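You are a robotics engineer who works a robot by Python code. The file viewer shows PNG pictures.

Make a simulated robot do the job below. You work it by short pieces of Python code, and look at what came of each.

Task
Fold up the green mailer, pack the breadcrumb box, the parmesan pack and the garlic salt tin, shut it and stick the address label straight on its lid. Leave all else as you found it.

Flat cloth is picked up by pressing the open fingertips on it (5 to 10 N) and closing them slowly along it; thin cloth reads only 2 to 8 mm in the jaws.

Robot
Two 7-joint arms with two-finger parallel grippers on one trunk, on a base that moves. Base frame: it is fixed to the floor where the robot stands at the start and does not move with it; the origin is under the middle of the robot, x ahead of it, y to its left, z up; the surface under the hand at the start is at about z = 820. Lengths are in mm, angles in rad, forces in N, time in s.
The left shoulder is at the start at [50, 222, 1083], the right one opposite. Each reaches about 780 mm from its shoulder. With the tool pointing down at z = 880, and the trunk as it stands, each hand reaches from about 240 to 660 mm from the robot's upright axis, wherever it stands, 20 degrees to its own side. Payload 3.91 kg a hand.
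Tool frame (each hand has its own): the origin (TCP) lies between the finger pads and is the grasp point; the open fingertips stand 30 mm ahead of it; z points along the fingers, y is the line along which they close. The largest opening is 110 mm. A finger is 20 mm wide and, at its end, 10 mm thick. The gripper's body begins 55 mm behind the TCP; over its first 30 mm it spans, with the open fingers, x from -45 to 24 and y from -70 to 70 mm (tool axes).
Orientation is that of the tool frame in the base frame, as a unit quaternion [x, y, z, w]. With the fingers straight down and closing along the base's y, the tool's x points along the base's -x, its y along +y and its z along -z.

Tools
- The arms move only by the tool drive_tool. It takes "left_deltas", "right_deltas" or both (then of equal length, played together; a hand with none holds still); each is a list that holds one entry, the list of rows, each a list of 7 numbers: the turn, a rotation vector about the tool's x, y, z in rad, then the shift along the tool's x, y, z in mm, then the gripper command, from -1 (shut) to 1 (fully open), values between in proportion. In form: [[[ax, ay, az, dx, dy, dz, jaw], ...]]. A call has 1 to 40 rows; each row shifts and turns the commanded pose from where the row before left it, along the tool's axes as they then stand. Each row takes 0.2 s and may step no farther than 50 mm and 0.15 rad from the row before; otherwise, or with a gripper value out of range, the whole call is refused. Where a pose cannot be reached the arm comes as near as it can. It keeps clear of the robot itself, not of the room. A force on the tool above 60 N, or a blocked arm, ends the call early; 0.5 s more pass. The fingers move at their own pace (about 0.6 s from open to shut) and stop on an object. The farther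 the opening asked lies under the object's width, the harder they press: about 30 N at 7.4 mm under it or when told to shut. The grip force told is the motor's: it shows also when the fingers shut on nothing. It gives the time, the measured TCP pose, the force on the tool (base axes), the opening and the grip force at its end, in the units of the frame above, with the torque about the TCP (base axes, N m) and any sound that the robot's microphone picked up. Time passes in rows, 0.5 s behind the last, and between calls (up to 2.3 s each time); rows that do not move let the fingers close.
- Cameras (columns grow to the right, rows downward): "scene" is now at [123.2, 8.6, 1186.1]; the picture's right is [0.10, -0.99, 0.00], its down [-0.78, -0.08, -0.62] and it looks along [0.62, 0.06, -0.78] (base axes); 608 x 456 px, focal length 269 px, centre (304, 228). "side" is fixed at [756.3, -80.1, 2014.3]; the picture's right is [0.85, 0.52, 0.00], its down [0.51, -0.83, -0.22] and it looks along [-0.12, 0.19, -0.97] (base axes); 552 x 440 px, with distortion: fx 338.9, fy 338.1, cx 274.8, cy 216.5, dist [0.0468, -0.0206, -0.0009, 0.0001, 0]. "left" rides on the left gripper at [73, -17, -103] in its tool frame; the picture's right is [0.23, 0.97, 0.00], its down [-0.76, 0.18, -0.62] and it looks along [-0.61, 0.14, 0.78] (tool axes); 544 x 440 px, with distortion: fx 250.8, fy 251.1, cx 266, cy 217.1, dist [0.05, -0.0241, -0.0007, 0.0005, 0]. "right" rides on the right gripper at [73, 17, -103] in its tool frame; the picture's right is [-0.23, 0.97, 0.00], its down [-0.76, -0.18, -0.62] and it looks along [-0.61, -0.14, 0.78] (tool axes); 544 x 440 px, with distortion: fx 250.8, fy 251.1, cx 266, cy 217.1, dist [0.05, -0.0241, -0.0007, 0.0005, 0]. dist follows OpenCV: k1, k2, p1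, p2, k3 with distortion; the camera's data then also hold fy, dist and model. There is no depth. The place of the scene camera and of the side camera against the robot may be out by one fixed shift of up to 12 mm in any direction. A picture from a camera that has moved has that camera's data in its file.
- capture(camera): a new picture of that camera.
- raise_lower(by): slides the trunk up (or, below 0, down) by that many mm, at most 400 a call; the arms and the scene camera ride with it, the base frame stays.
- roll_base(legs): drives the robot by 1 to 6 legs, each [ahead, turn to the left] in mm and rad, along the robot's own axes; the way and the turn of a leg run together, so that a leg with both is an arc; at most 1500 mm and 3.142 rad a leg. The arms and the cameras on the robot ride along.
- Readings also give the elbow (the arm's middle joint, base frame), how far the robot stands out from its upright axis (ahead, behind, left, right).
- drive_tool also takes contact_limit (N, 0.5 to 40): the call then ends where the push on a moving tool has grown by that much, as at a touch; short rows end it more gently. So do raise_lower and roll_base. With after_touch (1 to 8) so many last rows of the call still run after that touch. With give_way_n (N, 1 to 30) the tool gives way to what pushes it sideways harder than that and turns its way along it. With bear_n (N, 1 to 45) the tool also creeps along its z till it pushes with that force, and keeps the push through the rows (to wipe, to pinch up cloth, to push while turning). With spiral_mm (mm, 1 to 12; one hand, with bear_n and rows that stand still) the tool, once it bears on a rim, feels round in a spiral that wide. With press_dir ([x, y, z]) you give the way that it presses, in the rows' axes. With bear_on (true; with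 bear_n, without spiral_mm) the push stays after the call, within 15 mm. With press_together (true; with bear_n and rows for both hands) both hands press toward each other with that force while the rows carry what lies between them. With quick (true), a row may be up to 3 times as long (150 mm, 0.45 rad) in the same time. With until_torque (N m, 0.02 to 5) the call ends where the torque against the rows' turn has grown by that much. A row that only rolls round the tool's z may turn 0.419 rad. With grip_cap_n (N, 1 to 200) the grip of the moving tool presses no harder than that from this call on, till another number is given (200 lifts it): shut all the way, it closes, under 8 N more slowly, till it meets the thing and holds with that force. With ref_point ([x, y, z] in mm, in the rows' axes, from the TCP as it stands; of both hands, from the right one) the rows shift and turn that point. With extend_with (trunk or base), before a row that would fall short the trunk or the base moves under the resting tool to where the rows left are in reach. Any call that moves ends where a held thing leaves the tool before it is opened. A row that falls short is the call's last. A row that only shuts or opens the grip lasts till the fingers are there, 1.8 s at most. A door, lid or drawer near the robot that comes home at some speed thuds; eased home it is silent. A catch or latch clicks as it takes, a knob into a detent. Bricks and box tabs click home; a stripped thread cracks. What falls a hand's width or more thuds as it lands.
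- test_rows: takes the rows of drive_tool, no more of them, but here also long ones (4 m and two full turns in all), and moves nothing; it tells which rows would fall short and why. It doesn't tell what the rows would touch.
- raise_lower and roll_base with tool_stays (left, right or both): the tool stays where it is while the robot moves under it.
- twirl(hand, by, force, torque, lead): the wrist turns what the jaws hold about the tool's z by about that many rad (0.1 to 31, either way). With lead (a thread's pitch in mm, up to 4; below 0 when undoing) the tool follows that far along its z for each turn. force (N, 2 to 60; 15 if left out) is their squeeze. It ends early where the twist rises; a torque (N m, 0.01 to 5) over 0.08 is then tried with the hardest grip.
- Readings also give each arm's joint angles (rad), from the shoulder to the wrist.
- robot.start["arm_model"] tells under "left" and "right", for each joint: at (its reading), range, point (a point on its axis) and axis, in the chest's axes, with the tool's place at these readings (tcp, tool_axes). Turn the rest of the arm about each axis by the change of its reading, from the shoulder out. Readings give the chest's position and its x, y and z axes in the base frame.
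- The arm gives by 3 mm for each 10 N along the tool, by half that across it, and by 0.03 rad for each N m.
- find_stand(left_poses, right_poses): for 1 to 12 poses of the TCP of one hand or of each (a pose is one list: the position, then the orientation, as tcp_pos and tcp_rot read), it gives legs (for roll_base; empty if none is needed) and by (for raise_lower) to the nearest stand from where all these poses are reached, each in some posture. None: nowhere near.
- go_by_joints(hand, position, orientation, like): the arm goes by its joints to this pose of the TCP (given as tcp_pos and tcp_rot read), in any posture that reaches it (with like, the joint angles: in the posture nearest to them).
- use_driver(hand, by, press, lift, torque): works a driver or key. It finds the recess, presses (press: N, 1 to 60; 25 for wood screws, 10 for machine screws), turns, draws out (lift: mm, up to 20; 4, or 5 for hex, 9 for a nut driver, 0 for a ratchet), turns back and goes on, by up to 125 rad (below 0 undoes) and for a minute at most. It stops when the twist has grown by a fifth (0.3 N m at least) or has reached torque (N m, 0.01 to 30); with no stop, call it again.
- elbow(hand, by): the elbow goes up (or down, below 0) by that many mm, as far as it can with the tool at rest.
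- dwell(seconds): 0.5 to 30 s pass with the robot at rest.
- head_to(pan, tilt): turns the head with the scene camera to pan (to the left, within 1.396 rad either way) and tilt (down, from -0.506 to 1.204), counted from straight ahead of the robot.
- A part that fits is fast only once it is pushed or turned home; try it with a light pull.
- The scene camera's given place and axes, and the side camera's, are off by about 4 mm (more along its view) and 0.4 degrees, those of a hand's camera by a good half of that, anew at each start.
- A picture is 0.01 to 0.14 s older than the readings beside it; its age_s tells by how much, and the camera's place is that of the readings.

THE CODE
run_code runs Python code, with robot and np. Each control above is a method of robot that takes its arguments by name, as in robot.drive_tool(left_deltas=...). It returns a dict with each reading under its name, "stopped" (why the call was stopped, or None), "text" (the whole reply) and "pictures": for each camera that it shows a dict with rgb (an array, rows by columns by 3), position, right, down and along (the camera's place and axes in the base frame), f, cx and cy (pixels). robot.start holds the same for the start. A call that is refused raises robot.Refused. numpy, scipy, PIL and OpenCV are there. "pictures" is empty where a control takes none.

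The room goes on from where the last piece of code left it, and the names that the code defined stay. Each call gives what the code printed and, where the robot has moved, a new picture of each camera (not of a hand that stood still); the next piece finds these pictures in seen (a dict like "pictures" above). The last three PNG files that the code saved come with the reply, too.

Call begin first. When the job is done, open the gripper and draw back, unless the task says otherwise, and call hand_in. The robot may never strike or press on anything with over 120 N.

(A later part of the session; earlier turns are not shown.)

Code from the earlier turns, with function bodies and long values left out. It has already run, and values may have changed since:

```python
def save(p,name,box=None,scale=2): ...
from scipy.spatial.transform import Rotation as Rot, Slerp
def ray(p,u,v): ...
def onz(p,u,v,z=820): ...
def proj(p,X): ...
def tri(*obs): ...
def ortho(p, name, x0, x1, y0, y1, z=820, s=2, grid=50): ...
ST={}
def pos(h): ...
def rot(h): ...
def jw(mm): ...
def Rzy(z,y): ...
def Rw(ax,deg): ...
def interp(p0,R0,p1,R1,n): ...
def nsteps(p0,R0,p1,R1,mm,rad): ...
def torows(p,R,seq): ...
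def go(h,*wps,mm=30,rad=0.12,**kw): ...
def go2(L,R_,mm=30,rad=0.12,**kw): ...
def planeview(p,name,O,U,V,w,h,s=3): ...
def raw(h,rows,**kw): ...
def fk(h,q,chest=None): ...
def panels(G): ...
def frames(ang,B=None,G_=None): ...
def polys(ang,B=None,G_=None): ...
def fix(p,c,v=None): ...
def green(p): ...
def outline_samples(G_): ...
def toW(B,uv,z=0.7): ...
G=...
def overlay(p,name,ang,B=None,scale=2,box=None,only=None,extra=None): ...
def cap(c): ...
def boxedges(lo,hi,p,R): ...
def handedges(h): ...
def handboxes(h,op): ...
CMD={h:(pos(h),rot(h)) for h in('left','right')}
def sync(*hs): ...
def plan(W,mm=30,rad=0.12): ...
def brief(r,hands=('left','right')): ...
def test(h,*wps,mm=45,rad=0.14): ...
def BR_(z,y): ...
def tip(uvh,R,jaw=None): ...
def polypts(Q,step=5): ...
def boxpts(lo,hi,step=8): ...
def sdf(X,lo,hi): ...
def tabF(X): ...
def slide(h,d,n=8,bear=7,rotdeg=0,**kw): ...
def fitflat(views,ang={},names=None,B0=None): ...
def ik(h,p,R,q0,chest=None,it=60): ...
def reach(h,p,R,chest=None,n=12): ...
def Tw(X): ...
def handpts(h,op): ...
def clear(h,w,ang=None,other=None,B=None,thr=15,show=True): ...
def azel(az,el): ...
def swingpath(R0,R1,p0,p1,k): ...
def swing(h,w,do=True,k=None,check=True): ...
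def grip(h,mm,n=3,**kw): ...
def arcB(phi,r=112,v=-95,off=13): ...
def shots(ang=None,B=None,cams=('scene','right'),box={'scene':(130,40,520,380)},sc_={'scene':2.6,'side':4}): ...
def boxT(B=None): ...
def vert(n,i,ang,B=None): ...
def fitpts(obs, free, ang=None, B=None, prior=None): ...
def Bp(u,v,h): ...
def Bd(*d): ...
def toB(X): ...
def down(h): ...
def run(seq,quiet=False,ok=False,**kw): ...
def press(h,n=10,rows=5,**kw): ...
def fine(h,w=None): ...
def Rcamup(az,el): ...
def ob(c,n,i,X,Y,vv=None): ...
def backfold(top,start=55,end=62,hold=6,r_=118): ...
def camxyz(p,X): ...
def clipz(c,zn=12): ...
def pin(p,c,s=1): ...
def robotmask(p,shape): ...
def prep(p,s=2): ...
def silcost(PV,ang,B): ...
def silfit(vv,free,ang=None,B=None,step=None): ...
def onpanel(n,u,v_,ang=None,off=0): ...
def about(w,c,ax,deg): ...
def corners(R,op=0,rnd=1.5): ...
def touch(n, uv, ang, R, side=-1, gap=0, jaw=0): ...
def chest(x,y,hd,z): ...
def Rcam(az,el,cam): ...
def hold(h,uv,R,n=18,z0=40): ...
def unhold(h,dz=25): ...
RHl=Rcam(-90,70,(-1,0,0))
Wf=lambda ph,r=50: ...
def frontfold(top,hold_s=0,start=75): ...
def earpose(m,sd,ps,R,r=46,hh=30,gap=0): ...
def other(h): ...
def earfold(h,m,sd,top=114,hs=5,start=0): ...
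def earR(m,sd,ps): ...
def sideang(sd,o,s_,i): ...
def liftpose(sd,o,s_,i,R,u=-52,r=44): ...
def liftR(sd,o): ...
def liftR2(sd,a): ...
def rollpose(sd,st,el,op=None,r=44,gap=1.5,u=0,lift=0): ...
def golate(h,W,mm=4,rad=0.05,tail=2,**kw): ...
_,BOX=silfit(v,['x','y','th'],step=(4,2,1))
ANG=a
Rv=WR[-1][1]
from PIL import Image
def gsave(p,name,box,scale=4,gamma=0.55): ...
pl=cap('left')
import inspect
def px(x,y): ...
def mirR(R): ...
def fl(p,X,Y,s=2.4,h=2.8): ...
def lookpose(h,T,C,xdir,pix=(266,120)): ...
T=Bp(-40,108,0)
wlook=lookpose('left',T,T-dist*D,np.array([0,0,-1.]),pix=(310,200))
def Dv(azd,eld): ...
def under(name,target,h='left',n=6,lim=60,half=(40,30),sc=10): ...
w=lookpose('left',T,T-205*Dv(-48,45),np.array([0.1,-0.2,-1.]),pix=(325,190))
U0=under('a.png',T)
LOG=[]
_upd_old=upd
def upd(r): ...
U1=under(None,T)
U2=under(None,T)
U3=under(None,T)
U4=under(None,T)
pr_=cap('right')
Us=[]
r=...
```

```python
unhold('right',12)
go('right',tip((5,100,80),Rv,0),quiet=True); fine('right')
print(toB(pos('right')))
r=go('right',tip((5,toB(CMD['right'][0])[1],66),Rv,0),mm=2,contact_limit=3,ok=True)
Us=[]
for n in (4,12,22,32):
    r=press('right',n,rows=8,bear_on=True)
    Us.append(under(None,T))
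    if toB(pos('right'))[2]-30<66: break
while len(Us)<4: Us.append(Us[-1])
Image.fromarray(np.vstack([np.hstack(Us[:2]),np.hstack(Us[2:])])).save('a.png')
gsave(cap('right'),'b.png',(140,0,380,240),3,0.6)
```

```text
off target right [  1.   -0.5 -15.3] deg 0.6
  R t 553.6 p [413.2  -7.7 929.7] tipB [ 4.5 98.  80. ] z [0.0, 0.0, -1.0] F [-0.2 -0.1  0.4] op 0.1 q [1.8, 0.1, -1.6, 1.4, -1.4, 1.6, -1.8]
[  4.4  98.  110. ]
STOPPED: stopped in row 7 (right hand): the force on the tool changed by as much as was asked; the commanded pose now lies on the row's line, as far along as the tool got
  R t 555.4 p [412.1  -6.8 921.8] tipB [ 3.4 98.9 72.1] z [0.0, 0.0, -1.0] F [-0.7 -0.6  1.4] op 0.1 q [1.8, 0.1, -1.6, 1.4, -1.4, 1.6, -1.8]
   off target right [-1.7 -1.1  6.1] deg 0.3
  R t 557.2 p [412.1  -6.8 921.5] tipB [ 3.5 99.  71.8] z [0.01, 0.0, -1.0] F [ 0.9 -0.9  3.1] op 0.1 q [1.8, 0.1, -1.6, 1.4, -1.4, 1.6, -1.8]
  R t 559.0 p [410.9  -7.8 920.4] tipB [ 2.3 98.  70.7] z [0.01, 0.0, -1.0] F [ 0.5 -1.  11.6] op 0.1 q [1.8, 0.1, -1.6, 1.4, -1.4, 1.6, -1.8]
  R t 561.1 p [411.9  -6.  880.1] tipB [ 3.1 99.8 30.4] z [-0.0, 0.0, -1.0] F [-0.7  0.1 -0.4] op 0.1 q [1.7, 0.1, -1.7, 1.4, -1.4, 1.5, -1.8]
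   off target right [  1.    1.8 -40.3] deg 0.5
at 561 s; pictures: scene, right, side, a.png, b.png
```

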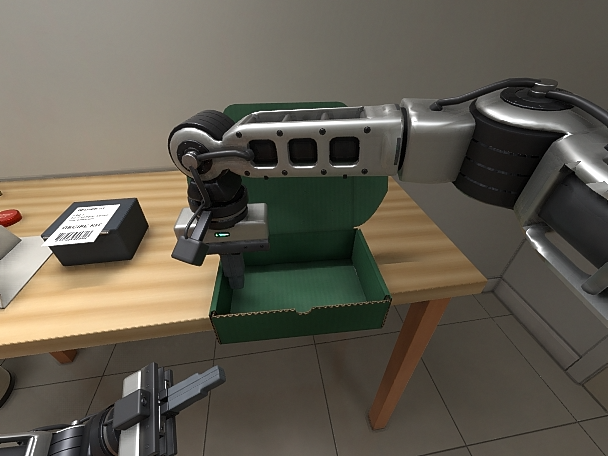

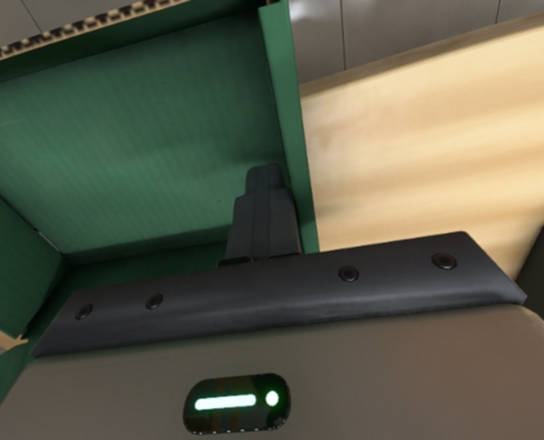

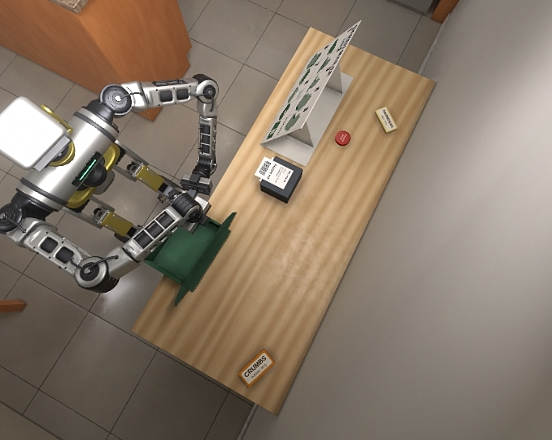

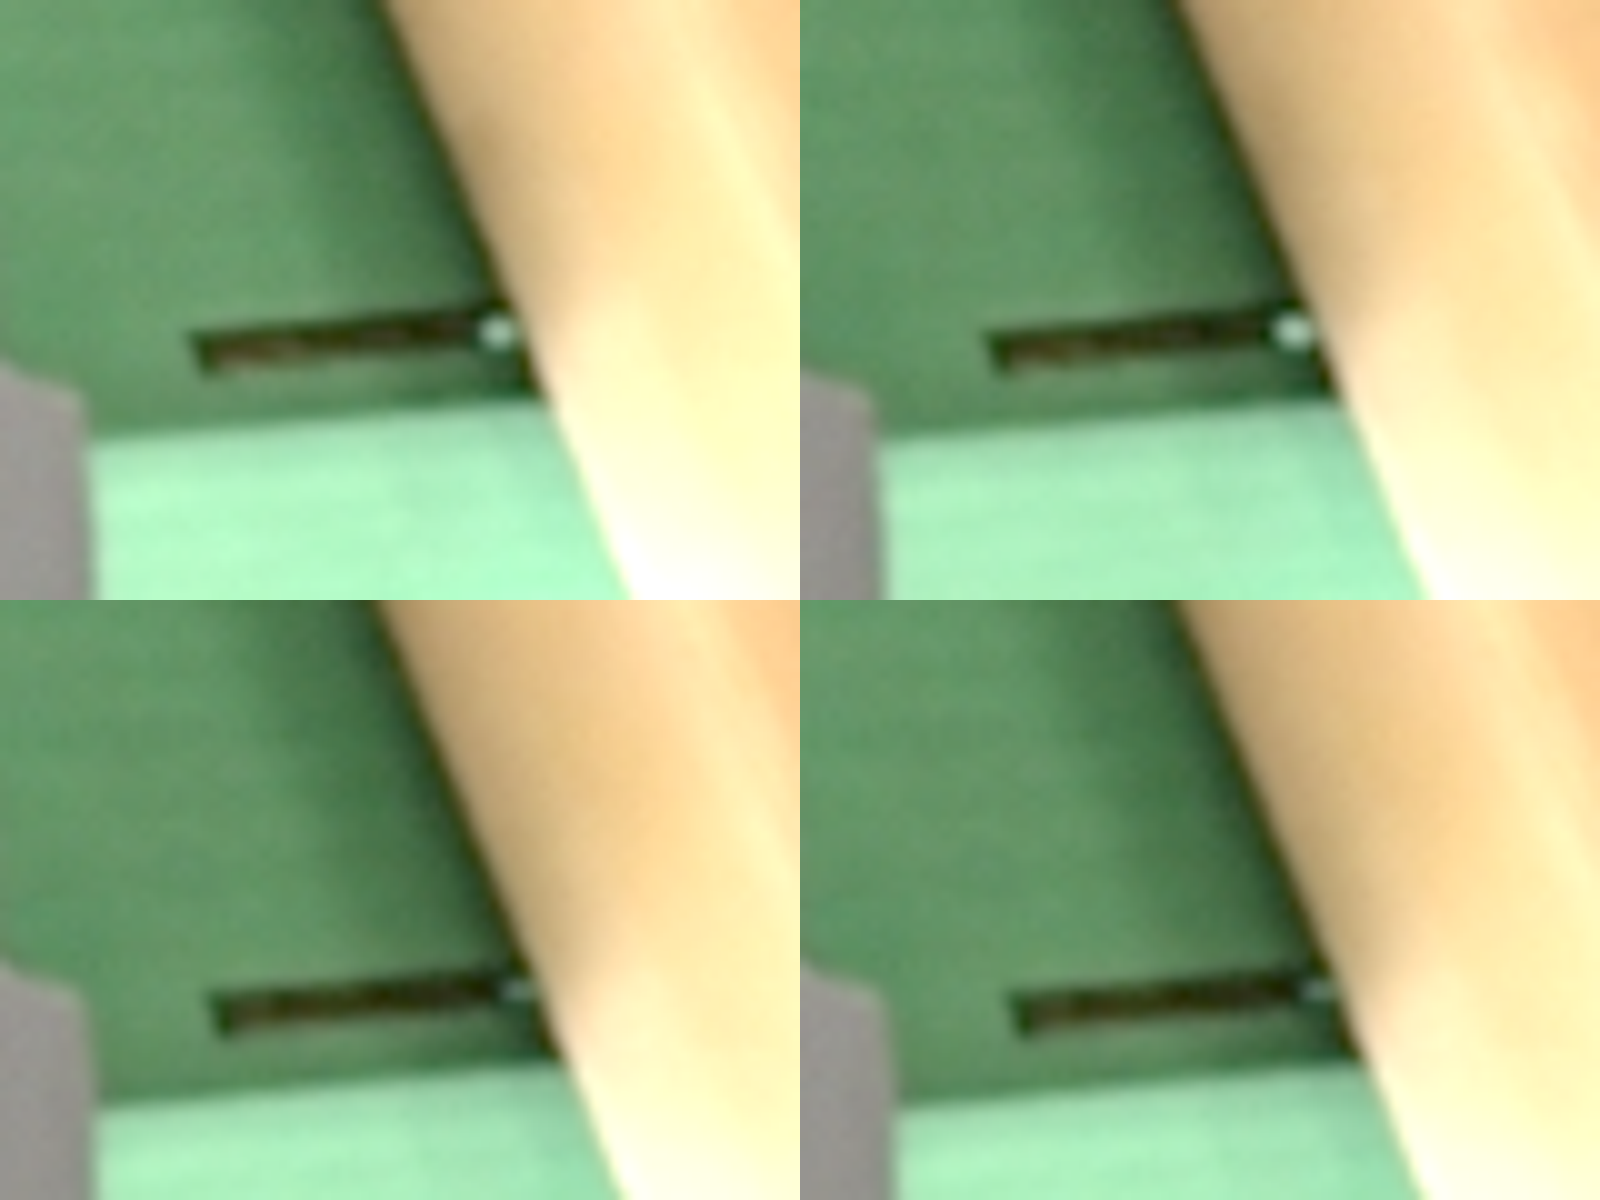

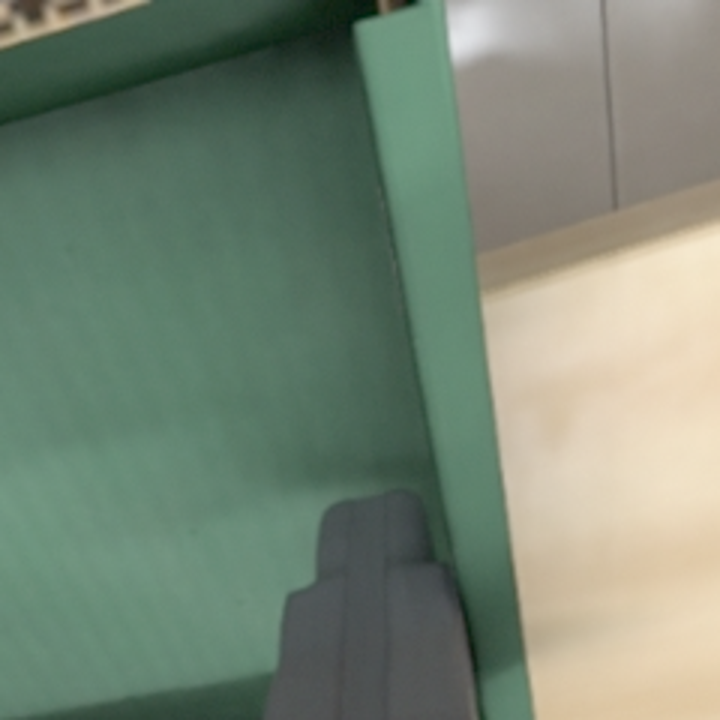

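```python
sync('right')
go('right',tip((5,95,30),Rv,0),tip((5,92,120),Rv,0),quiet=True)
go('right',tip((-10,-110,130),Rv,0))
ps=cap('scene'); pr=cap('right'); pside=cap('side')
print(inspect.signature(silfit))
try:
    o=silfit({'scene':ps,'right':pr,'side':pside},['x','y','th','lid'],ANG)
    print(o)
except Exception as e: print('ERR',e)
```

```text
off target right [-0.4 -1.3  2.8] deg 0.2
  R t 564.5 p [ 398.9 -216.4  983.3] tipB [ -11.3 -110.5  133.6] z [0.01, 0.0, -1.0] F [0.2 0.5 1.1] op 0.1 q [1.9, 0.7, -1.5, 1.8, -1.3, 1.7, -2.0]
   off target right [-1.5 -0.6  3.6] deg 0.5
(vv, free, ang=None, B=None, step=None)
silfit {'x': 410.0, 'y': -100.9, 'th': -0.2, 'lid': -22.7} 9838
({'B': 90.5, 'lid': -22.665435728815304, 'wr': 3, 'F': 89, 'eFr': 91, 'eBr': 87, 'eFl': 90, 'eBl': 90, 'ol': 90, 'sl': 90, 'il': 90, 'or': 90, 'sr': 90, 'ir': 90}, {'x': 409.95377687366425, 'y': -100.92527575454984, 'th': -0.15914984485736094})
at 564 s; pictures: scene, right, side
```

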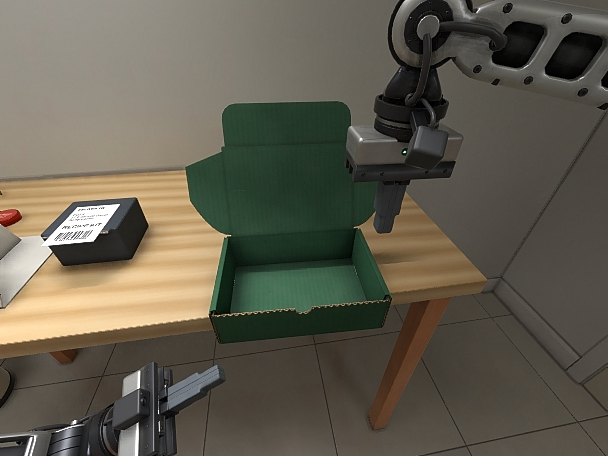

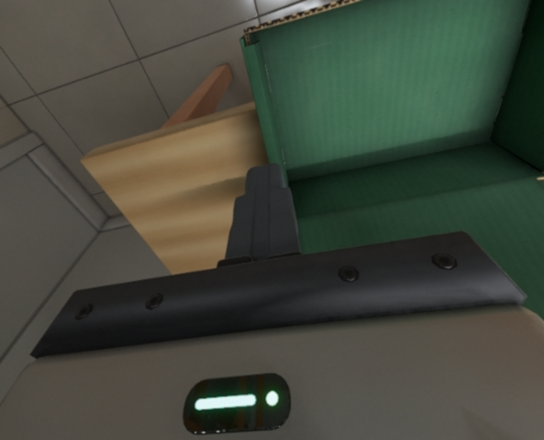

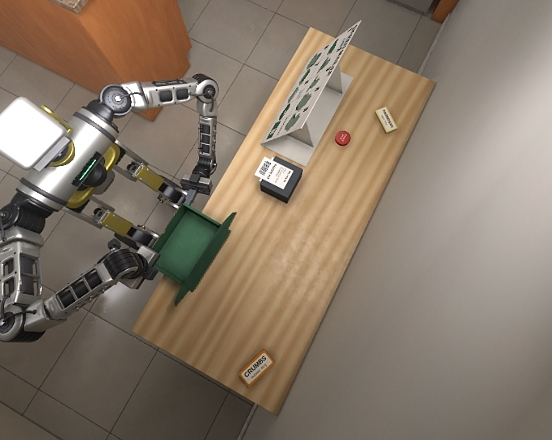

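```python
BOX.update(x=410.0,y=-100.4,th=-0.2)
go('right',tip((5,-113,82),Rv,0),quiet=True); fine('right')
r=go('right',tip((5,toB(CMD['right'][0])[1],66),Rv,0),mm=2,contact_limit=2.5,ok=True)
for n in (4,12,22,32):
    r=press('right',n,rows=8,bear_on=True)
    if toB(pos('right'))[2]-30<66: break
upd(robot.dwell(seconds=5))
print([l for t in LOG for l in t.split('\n') if not l.startswith(('t:','left','right','trunk','robot x','stands','chest','head'))][-12:])
unhold('right',15)
gsave(cap('right'),'b.png',(140,0,380,240),3,0.6)
```

```text
off target right [ 1.5 -1.7  4.2] deg 0.3
   off target right [ 1.4 -1.8  4.3] deg 0.3
  R t 566.4 p [ 412.7 -212.5  930.7] tipB [   3.  -112.1   81. ] z [-0.0, -0.0, -1.0] F [-0.2 -0.3  0.2] op 0.1 q [1.8, 0.7, -1.6, 1.8, -1.4, 1.6, -2.0]
STOPPED: stopped in row 6 (right hand): the force on the tool changed by as much as was asked; the commanded pose now lies on the row's line, as far along as the tool got
  R t 568.1 p [ 412.5 -213.4  923.1] tipB [   2.8 -113.    73.4] z [-0.0, -0.0, -1.0] F [-0.3 -0.3  2.1] op 0.1 q [1.8, 0.7, -1.6, 1.8, -1.4, 1.6, -2.0]
   off target right [-2.1  0.   7.4] deg 0.3
  R t 569.8 p [ 412.4 -213.4  922.8] tipB [   2.7 -113.    73.1] z [-0.0, -0.0, -1.0] F [-0.6 -0.5  4.6] op 0.1 q [1.8, 0.7, -1.6, 1.8, -1.4, 1.6, -2.0]
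  R t 571.6 p [ 412.4 -213.4  922.6] tipB [   2.8 -112.9   72.9] z [-0.0, 0.0, -1.0] F [-0.5 -1.  11.7] op 0.1 q [1.8, 0.7, -1.6, 1.8, -1.4, 1.6, -2.0]
  R t 573.7 p [ 413.3 -214.1  922.6] tipB [   3.8 -113.6   72.9] z [0.0, 0.0, -1.0] F [-1.9 -1.5 23.5] op 0.1 q [1.8, 0.7, -1.6, 1.8, -1.4, 1.6, -2.0]
  R t 575.5 p [ 413.3 -213.9  922.5] tipB [   3.8 -113.4   72.8] z [0.0, 0.0, -1.0] F [-2.1 -2.1 30.3] op 0.1 q [1.8, 0.7, -1.6, 1.8, -1.4, 1.6, -2.0]
["stopped in row 5 (right hand): the force on the tool changed by as much as was asked; the commanded pose now lies on the row's line, as far along as the tool got", "stopped in row 7 (right hand): the force on the tool changed by as much as was asked; the commanded pose now lies on the row's line, as far along as the tool got", "stopped in row 6 (right hand): the force on the tool changed by as much as was asked; the commanded pose now lies on the row's line, as far along as the tool got"]
   off target right [ -0.5   1.3 -14.9] deg 0.3
at 581 s; pictures: scene, right, side, b.png
```

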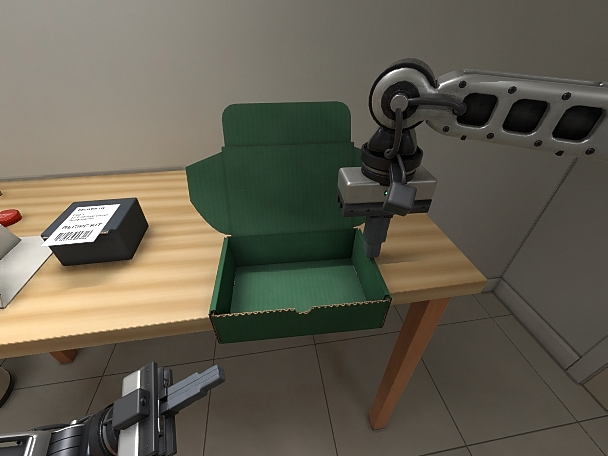

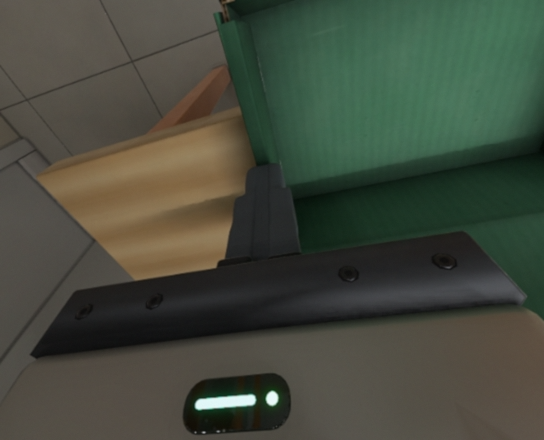

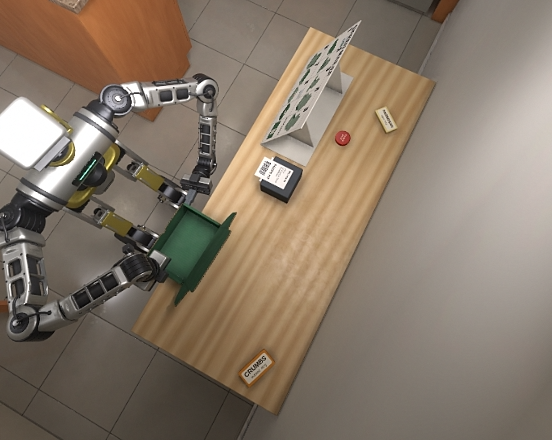

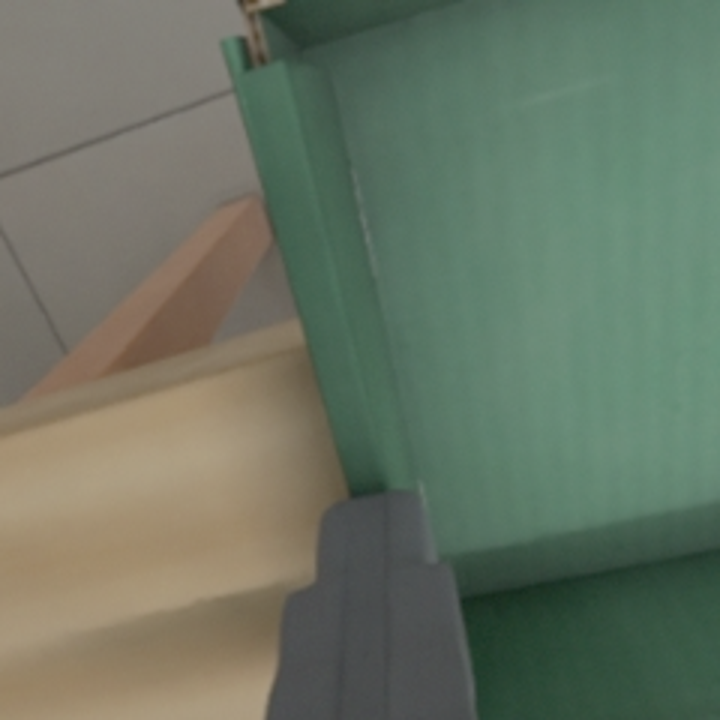

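```python
go('left',(np.array([262,170,760.]),wlook[1],0),quiet=True)
go('right',tip((0,-112.5,100),Rv,36),quiet=True); fine('right')
r=go('right',tip((0,-112.5,30),Rv,36),contact_limit=6)
fine('right')
grip('right',0,n=6,grip_cap_n=15)
p0_=CMD['right'][0].copy()
r=go('right',(p0_+np.array([85,0,0.5]),None,None),mm=8)
grip('right',36,n=4,grip_cap_n=200)
go('right',(CMD['right'][0]+np.array([0,0,80]),None,None),(CMD['right'][0]+np.array([-60,-60,130]),None,None))
BOX['x']+=85
ps=cap('scene'); pr=cap('right'); pside=cap('side')
a_,b_=silfit({'scene':ps,'right':pr,'side':pside},['x','y','th','lid'],ANG)
BOX.update(b_); ANG.update(a_)
gsave(pside,'c.png',(0,60,280,340),4,0.8)
shots(ANG,BOX,('scene',))
for k,v in panels(G).items():
    if k in('wl','tuck','lid'): print(k,v)
```

```text
R t 584.9 p [ 409.1 -213.9  948.8] tipB [  -0.6 -113.5   99.1] z [-0.0, -0.0, -1.0] F [-0.3 -0.1  0.5] op 35.8 q [1.8, 0.7, -1.6, 1.8, -1.4, 1.7, -2.0]
  R t 588.0 p [ 408.6 -214.6  879.1] tipB [  -1.1 -114.2   29.4] z [-0.0, -0.0, -1.0] F [ 0.4 -0.5 -0.4] op 35.8 q [1.7, 0.7, -1.7, 1.9, -1.5, 1.5, -2.0]
  R t 589.3 p [ 408.9 -211.5  879.9] tipB [  -0.7 -111.2   30.2] z [0.0, -0.0, -1.0] F [-0.6  0.5  0.1] op 35.8 q [1.7, 0.7, -1.7, 1.9, -1.5, 1.5, -2.0]
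  R t 591.9 p [ 408.9 -211.6  880.3] tipB [  -0.7 -111.3   30.6] z [0.0, -0.0, -1.0] F [ 0.6 -0.4  0.2] op 8.9 q [1.7, 0.7, -1.7, 1.9, -1.5, 1.5, -2.0]
  R t 594.6 p [ 491.8 -213.1  879.9] tipB [  82.2 -112.5   30.2] z [0.0, -0.0, -1.0] F [0.  0.5 0.2] op 8.9 q [1.7, 0.6, -1.6, 1.5, -1.5, 1.6, -2.3]
   off target right [-2.8 -0.2 -0.3] deg 0.2
  R t 595.7 p [ 493.2 -213.3  879.8] tipB [  83.6 -112.7   30.1] z [0.0, -0.0, -1.0] F [ 0.2  0.4 -0.9] op 36.1 q [1.7, 0.6, -1.6, 1.4, -1.5, 1.6, -2.3]
  R t 597.6 p [ 433.1 -273.4 1010.5] tipB [  23.8 -172.9  160.8] z [0.0, 0.0, -1.0] F [0.2 0.3 0.4] op 36.1 q [1.9, 0.8, -1.5, 1.7, -1.3, 1.8, -2.2]
silfit {'x': 495.0, 'y': -99.6, 'th': 0.4, 'lid': -22.7} 11514
lid ('B', (np.float64(142.11834450789365), 0), (0, -1), [(np.float64(142.11834450789365), -107.0), (np.float64(288.2981806240728), -107.0), (np.float64(288.2981806240728), 107.0), (np.float64(142.11834450789365), 107.0)])
tuck ('lid', (np.float64(288.2981806240728), 0), (0, -1), [(np.float64(288.2981806240728), np.float64(-99.85068163951135)), (np.float64(333.6307884490618), np.float64(-99.85068163951135)), (np.float64(344.6307884490618), np.float64(-94.85068163951135)), (np.float64(349.6307884490618), np.float64(-83.85068163951135)), (np.float64(349.6307884490618), np.float64(83.85068163951135)), (np.float64(344.6307884490618), np.float64(94.85068163951135)), (np.float64(333.6307884490618), np.float64(99.85068163951135)), (np.float64(288.2981806240728), np.float64(99.85068163951135))])
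wl ('lid', (0, 107.0), (1, 0), [(np.float64(144.11834450789365), 107.0), (np.float64(147.11834450789365), 120.0), (np.float64(158.11834450789365), 136.0), (np.float64(176.11834450789365), 150.0), (np.float64(201.11834450789365), np.float64(163.71409751217203)), (np.float64(260.2981806240728), np.float64(163.71409751217203)), (np.float64(280.2981806240728), 107.0)])
at 598 s; pictures: scene, right, left, side, c.png, a.png
```

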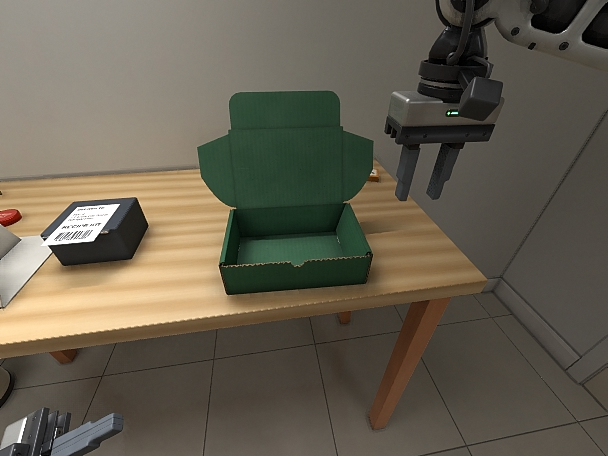

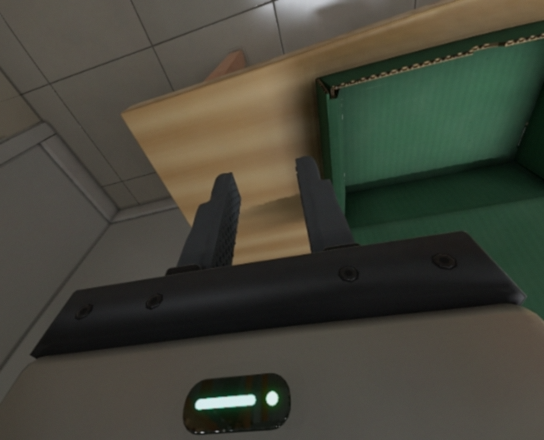

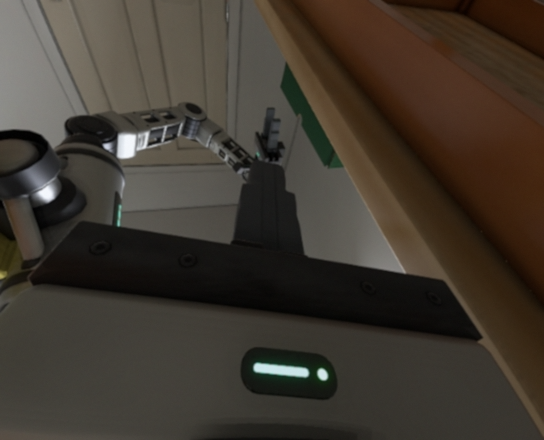

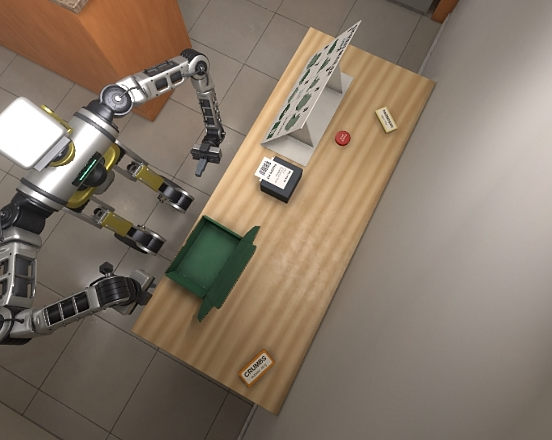

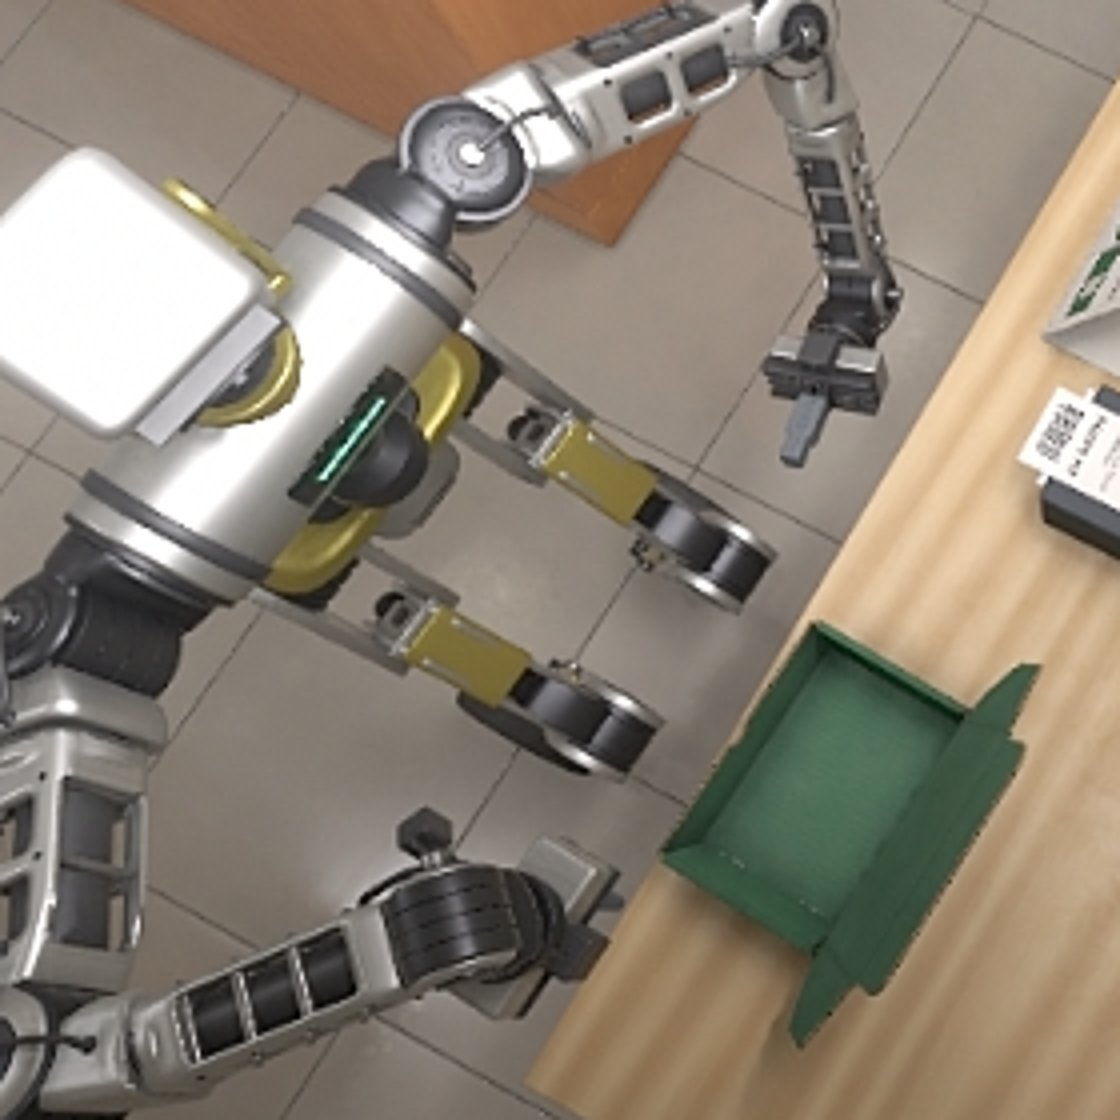

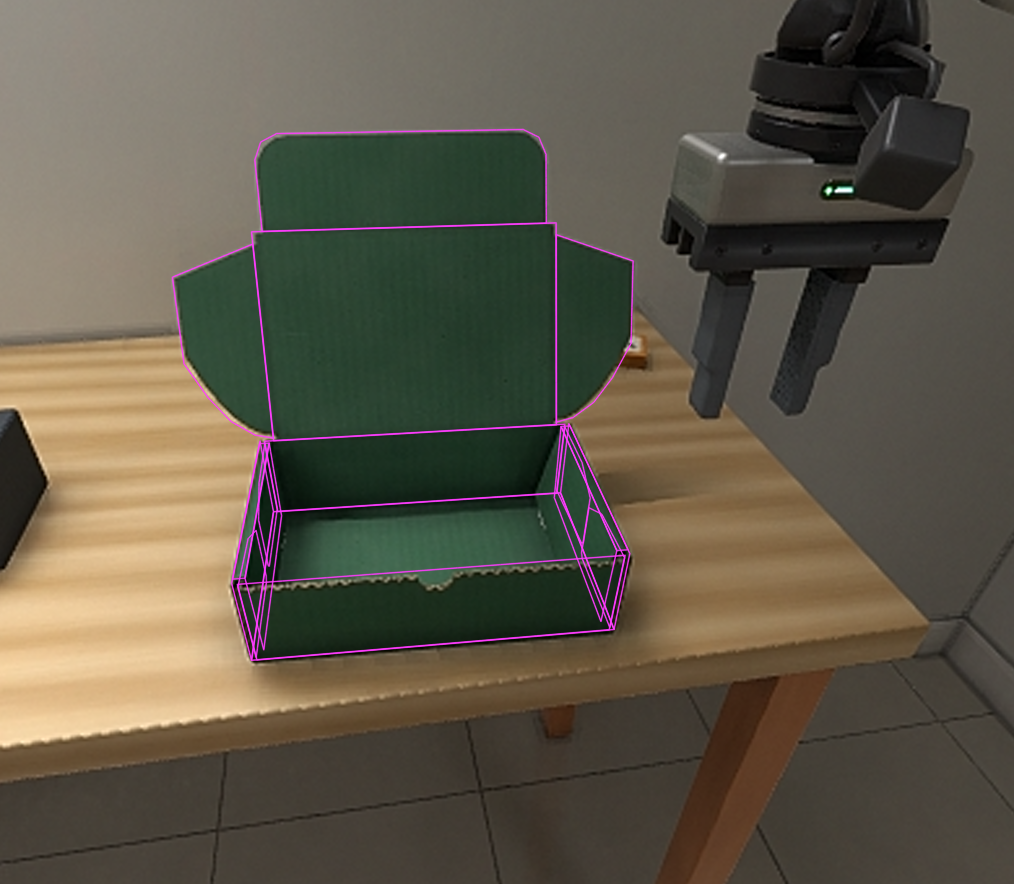

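```python
print([l for t in LOG for l in t.split('\n') if not l.startswith(('t:','left','right','trunk','robot x','stands','chest','head','stopped'))][-12:])
gsave(ps,'a.png',(210,190,390,300),6,0.6)
gsave(pr,'b.png',(290,20,544,240),4,0.6)
gsave(pside,'c.png',(155,205,270,330),8,0.7)
```

```text
[]
at 598 s; pictures: a.png, b.png, c.png
```

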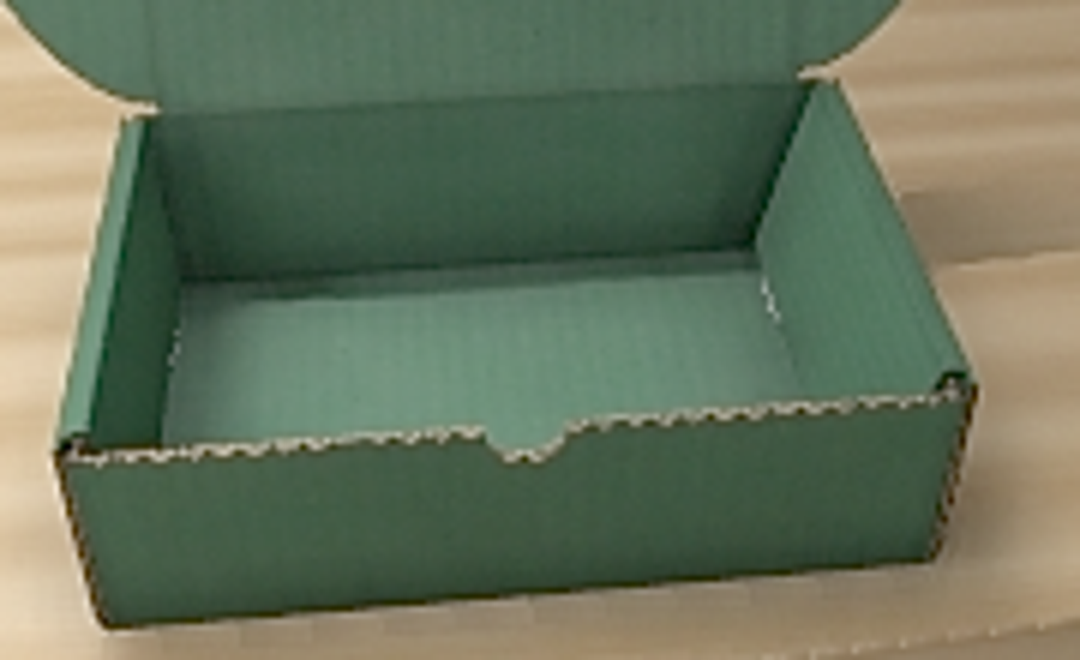

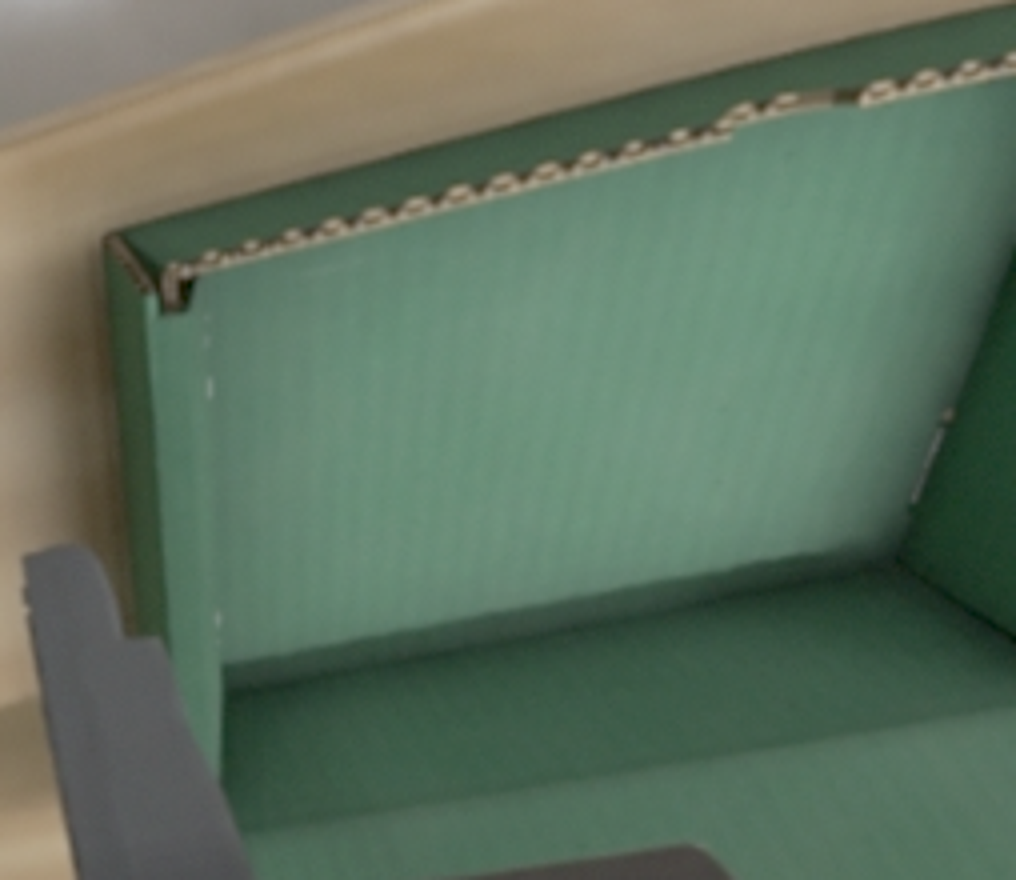

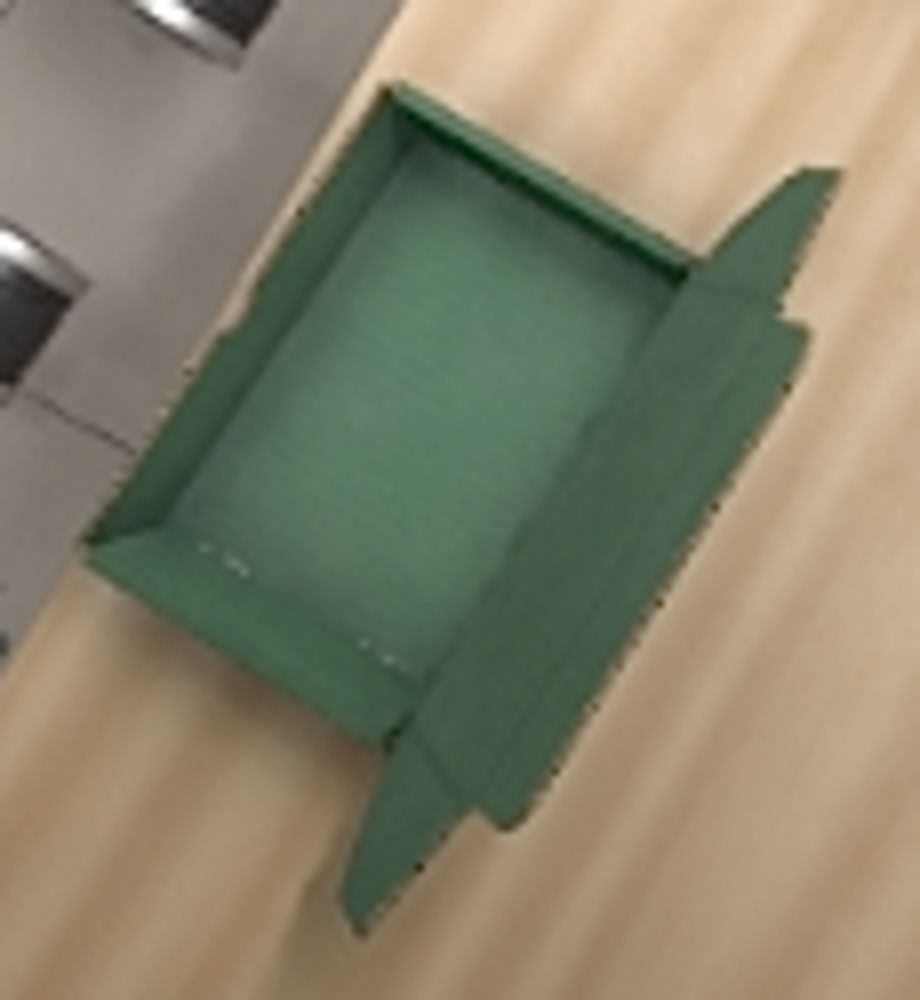

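```python
swing('left',(np.array([255,230,800.]),RHl,0))
go('left',(np.array([290,200,900.]),RHl,0),(np.array([340,120,1000.]),RHl,0))
w=tip((0,45,110),RHl,0); clear('left',w,ANG,other=other('left'))
go('left',w)
w=tip((5,40,14),RHl,0); clear('left',w,ANG,other=other('left'))
go('left',w)
pl=cap('left')
gsave(pl,'a.png',(0,0,200,240),4,0.6)
```

```text
L t 602.9 p [252.7 232.6 798.5] tipB [-239.8  323.3  -49.3] z [0.01, -0.35, -0.94] F [-0.2 -0.4  0.4] op 0.1 q [-0.5, 2.5, -0.4, 2.3, -0.1, 0.3, 2.6]
   off target left [-2.3  2.6 -1.5] deg 0.6
  >> left hand out of reach, approached as far as the arm can: row 4 (row 4: joint 2, 7 at its end (1 is at the shoulder); short by 10.0 mm and 0.017 rad)
  L t 604.2 p [285.7 207.9 888.6] tipB [-207.1  298.3   40.8] z [0.0, -0.35, -0.94] F [-0.1  0.9  0.2] op 0.1 q [-0.2, 2.6, -0.2, 2.3, -0.3, 0.6, 3.0]
   off target left [ -54.3   87.9 -111.4] deg 0.9
Traceback (most recent call last):
  File "code105", line 2, in <module>
    go('left',(np.array([290,200,900.]),RHl,0),(np.array([340,120,1000.]),RHl,0))
    ~~^^^^^^^^^^^^^^^^^^^^^^^^^^^^^^^^^^^^^^^^^^^^^^^^^^^^^^^^^^^^^^^^^^^^^^^^^^^
  File "code3", line 65, in go
    def go(h,*wps,mm=30,rad=0.12,**kw): return run(plan({h:list(wps)},mm,rad),**kw)
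                                               ~~~^^^^^^^^^^^^^^^^^^^^^^^^^^^^^^^^^
  File "code26", line 5, in run
    if r['bad'] and not ok: raise RuntimeError('move ended early')
                            ^^^^^^^^^^^^^^^^^^^^^^^^^^^^^^^^^^^^^^
RuntimeError: move ended early
at 604 s; pictures: scene, left, side
```

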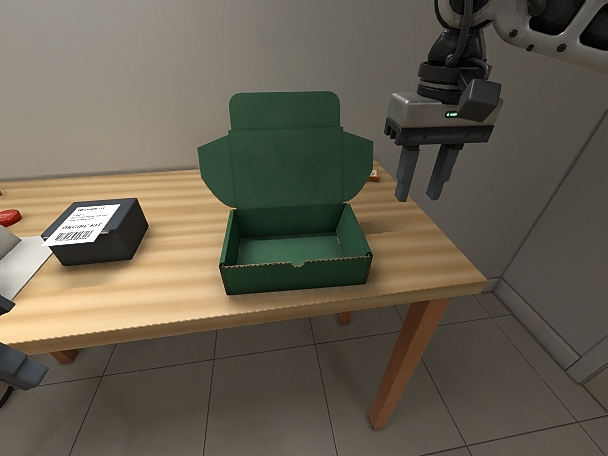

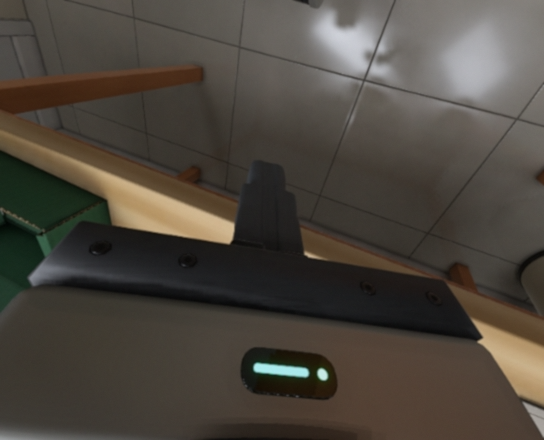

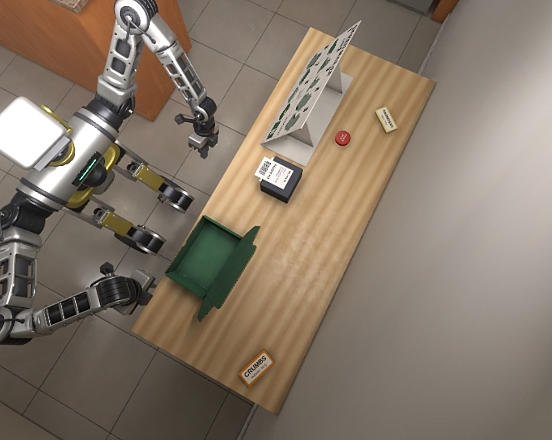

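```python
sync('left')
print(ST['left_elbow'] if 'left_elbow' in ST else ST.keys())
R0=rot('left'); p0_=np.array([270,215,890.])
W=[(p0_,R0@Rot.from_rotvec([0,0,np.radians(a_)]).as_matrix(),0) for a_ in (45,90,135,180)]
for w in W: clear('left',w,ANG,thr=40)
t=test('left',*W)
if 'every row' in t['text']:
    r=go('left',*W); print(r['left_elbow'])
```

```text
[106.6, 328.0, 1288.5]
   clr l [-222.8  305.5   42.2] 
   clr l [-222.8  305.5   42.2] 
   clr l [-222.8  305.5   42.2] 
   clr l [-222.8  305.5   42.2] 
test left 24 : every row is in reach
  L t 610.2 p [270.4 214.9 892.2] tipB [-222.3  305.2   44.5] z [0.01, -0.36, -0.93] F [0.5 0.4 0.9] op 0.1 q [0.1, 1.8, -0.2, 2.3, -1.1, 1.1, 0.6]
[40.6, 446.2, 1127.2]
at 610 s; pictures: scene, left, side
```

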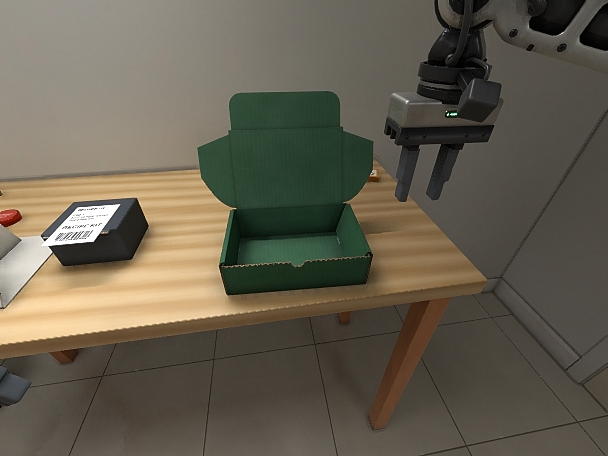

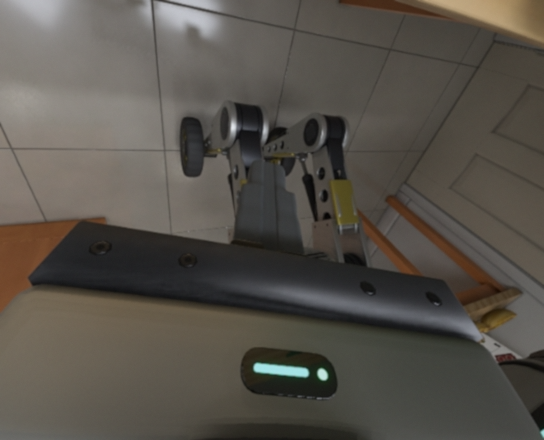

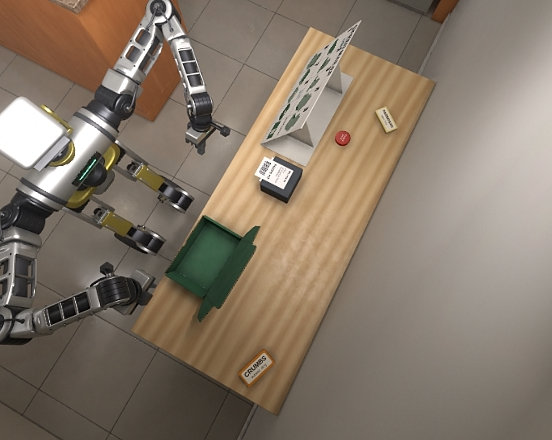

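```python
W=[(np.array([270+20*i,215-20*i,890.+22*i]),R0@Rot.from_rotvec([0,0,np.radians(a_)]).as_matrix(),0) for i,a_ in enumerate((225,270,315),1)]
W.append((np.array([370,100,1000.]),RHl,0))
W.append(tip((0,45,110),RHl,0))
for w in W: clear('left',w,ANG,thr=40,other=other('left'))
t=test('left',*W)
if 'every row' in t['text']:
    r=go('left',*W); print(r['left_elbow'])
    w=tip((5,40,14),RHl,0); clear('left',w,ANG,other=other('left'))
    go('left',w)
    pl=cap('left')
    gsave(pl,'a.png',(0,0,200,240),4,0.6)
```

```text
clr l [-202.9  285.4   64.2] 
   clr l [-183.1  265.3   86.2] 
   clr l [-163.2  245.1  108.2] 
   clr l [-123.5  190.2  152.1] 
   clr l [ -0.  45. 110.] 
test left 29 : every row is in reach
  L t 619.6 p [495.1 -45.1 960.1] tipB [  0.6  44.  112.3] z [0.01, -0.35, -0.94] F [-0.1  0.7  0.5] op 0.1 q [1.5, 0.3, -1.2, 1.3, -1.5, 1.6, -2.1]
[320.4, 233.8, 1052.5]
   clr l [ 5. 40. 14.] body/sl:8 body/ol:8 tip/base:10 body/il:10 tip/table:11 body/eBl:13
  L t 621.3 p [497.6 -51.4 865.4] tipB [ 3.1 37.7 17.6] z [0.01, -0.35, -0.94] F [ 0.5  0.4 -0.1] op 0.1 q [1.4, 0.3, -1.3, 1.3, -1.6, 1.4, -2.2]
   off target left [-1.9 -2.1  3.5] deg 0.5
at 621 s; pictures: scene, left, side, a.png
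```

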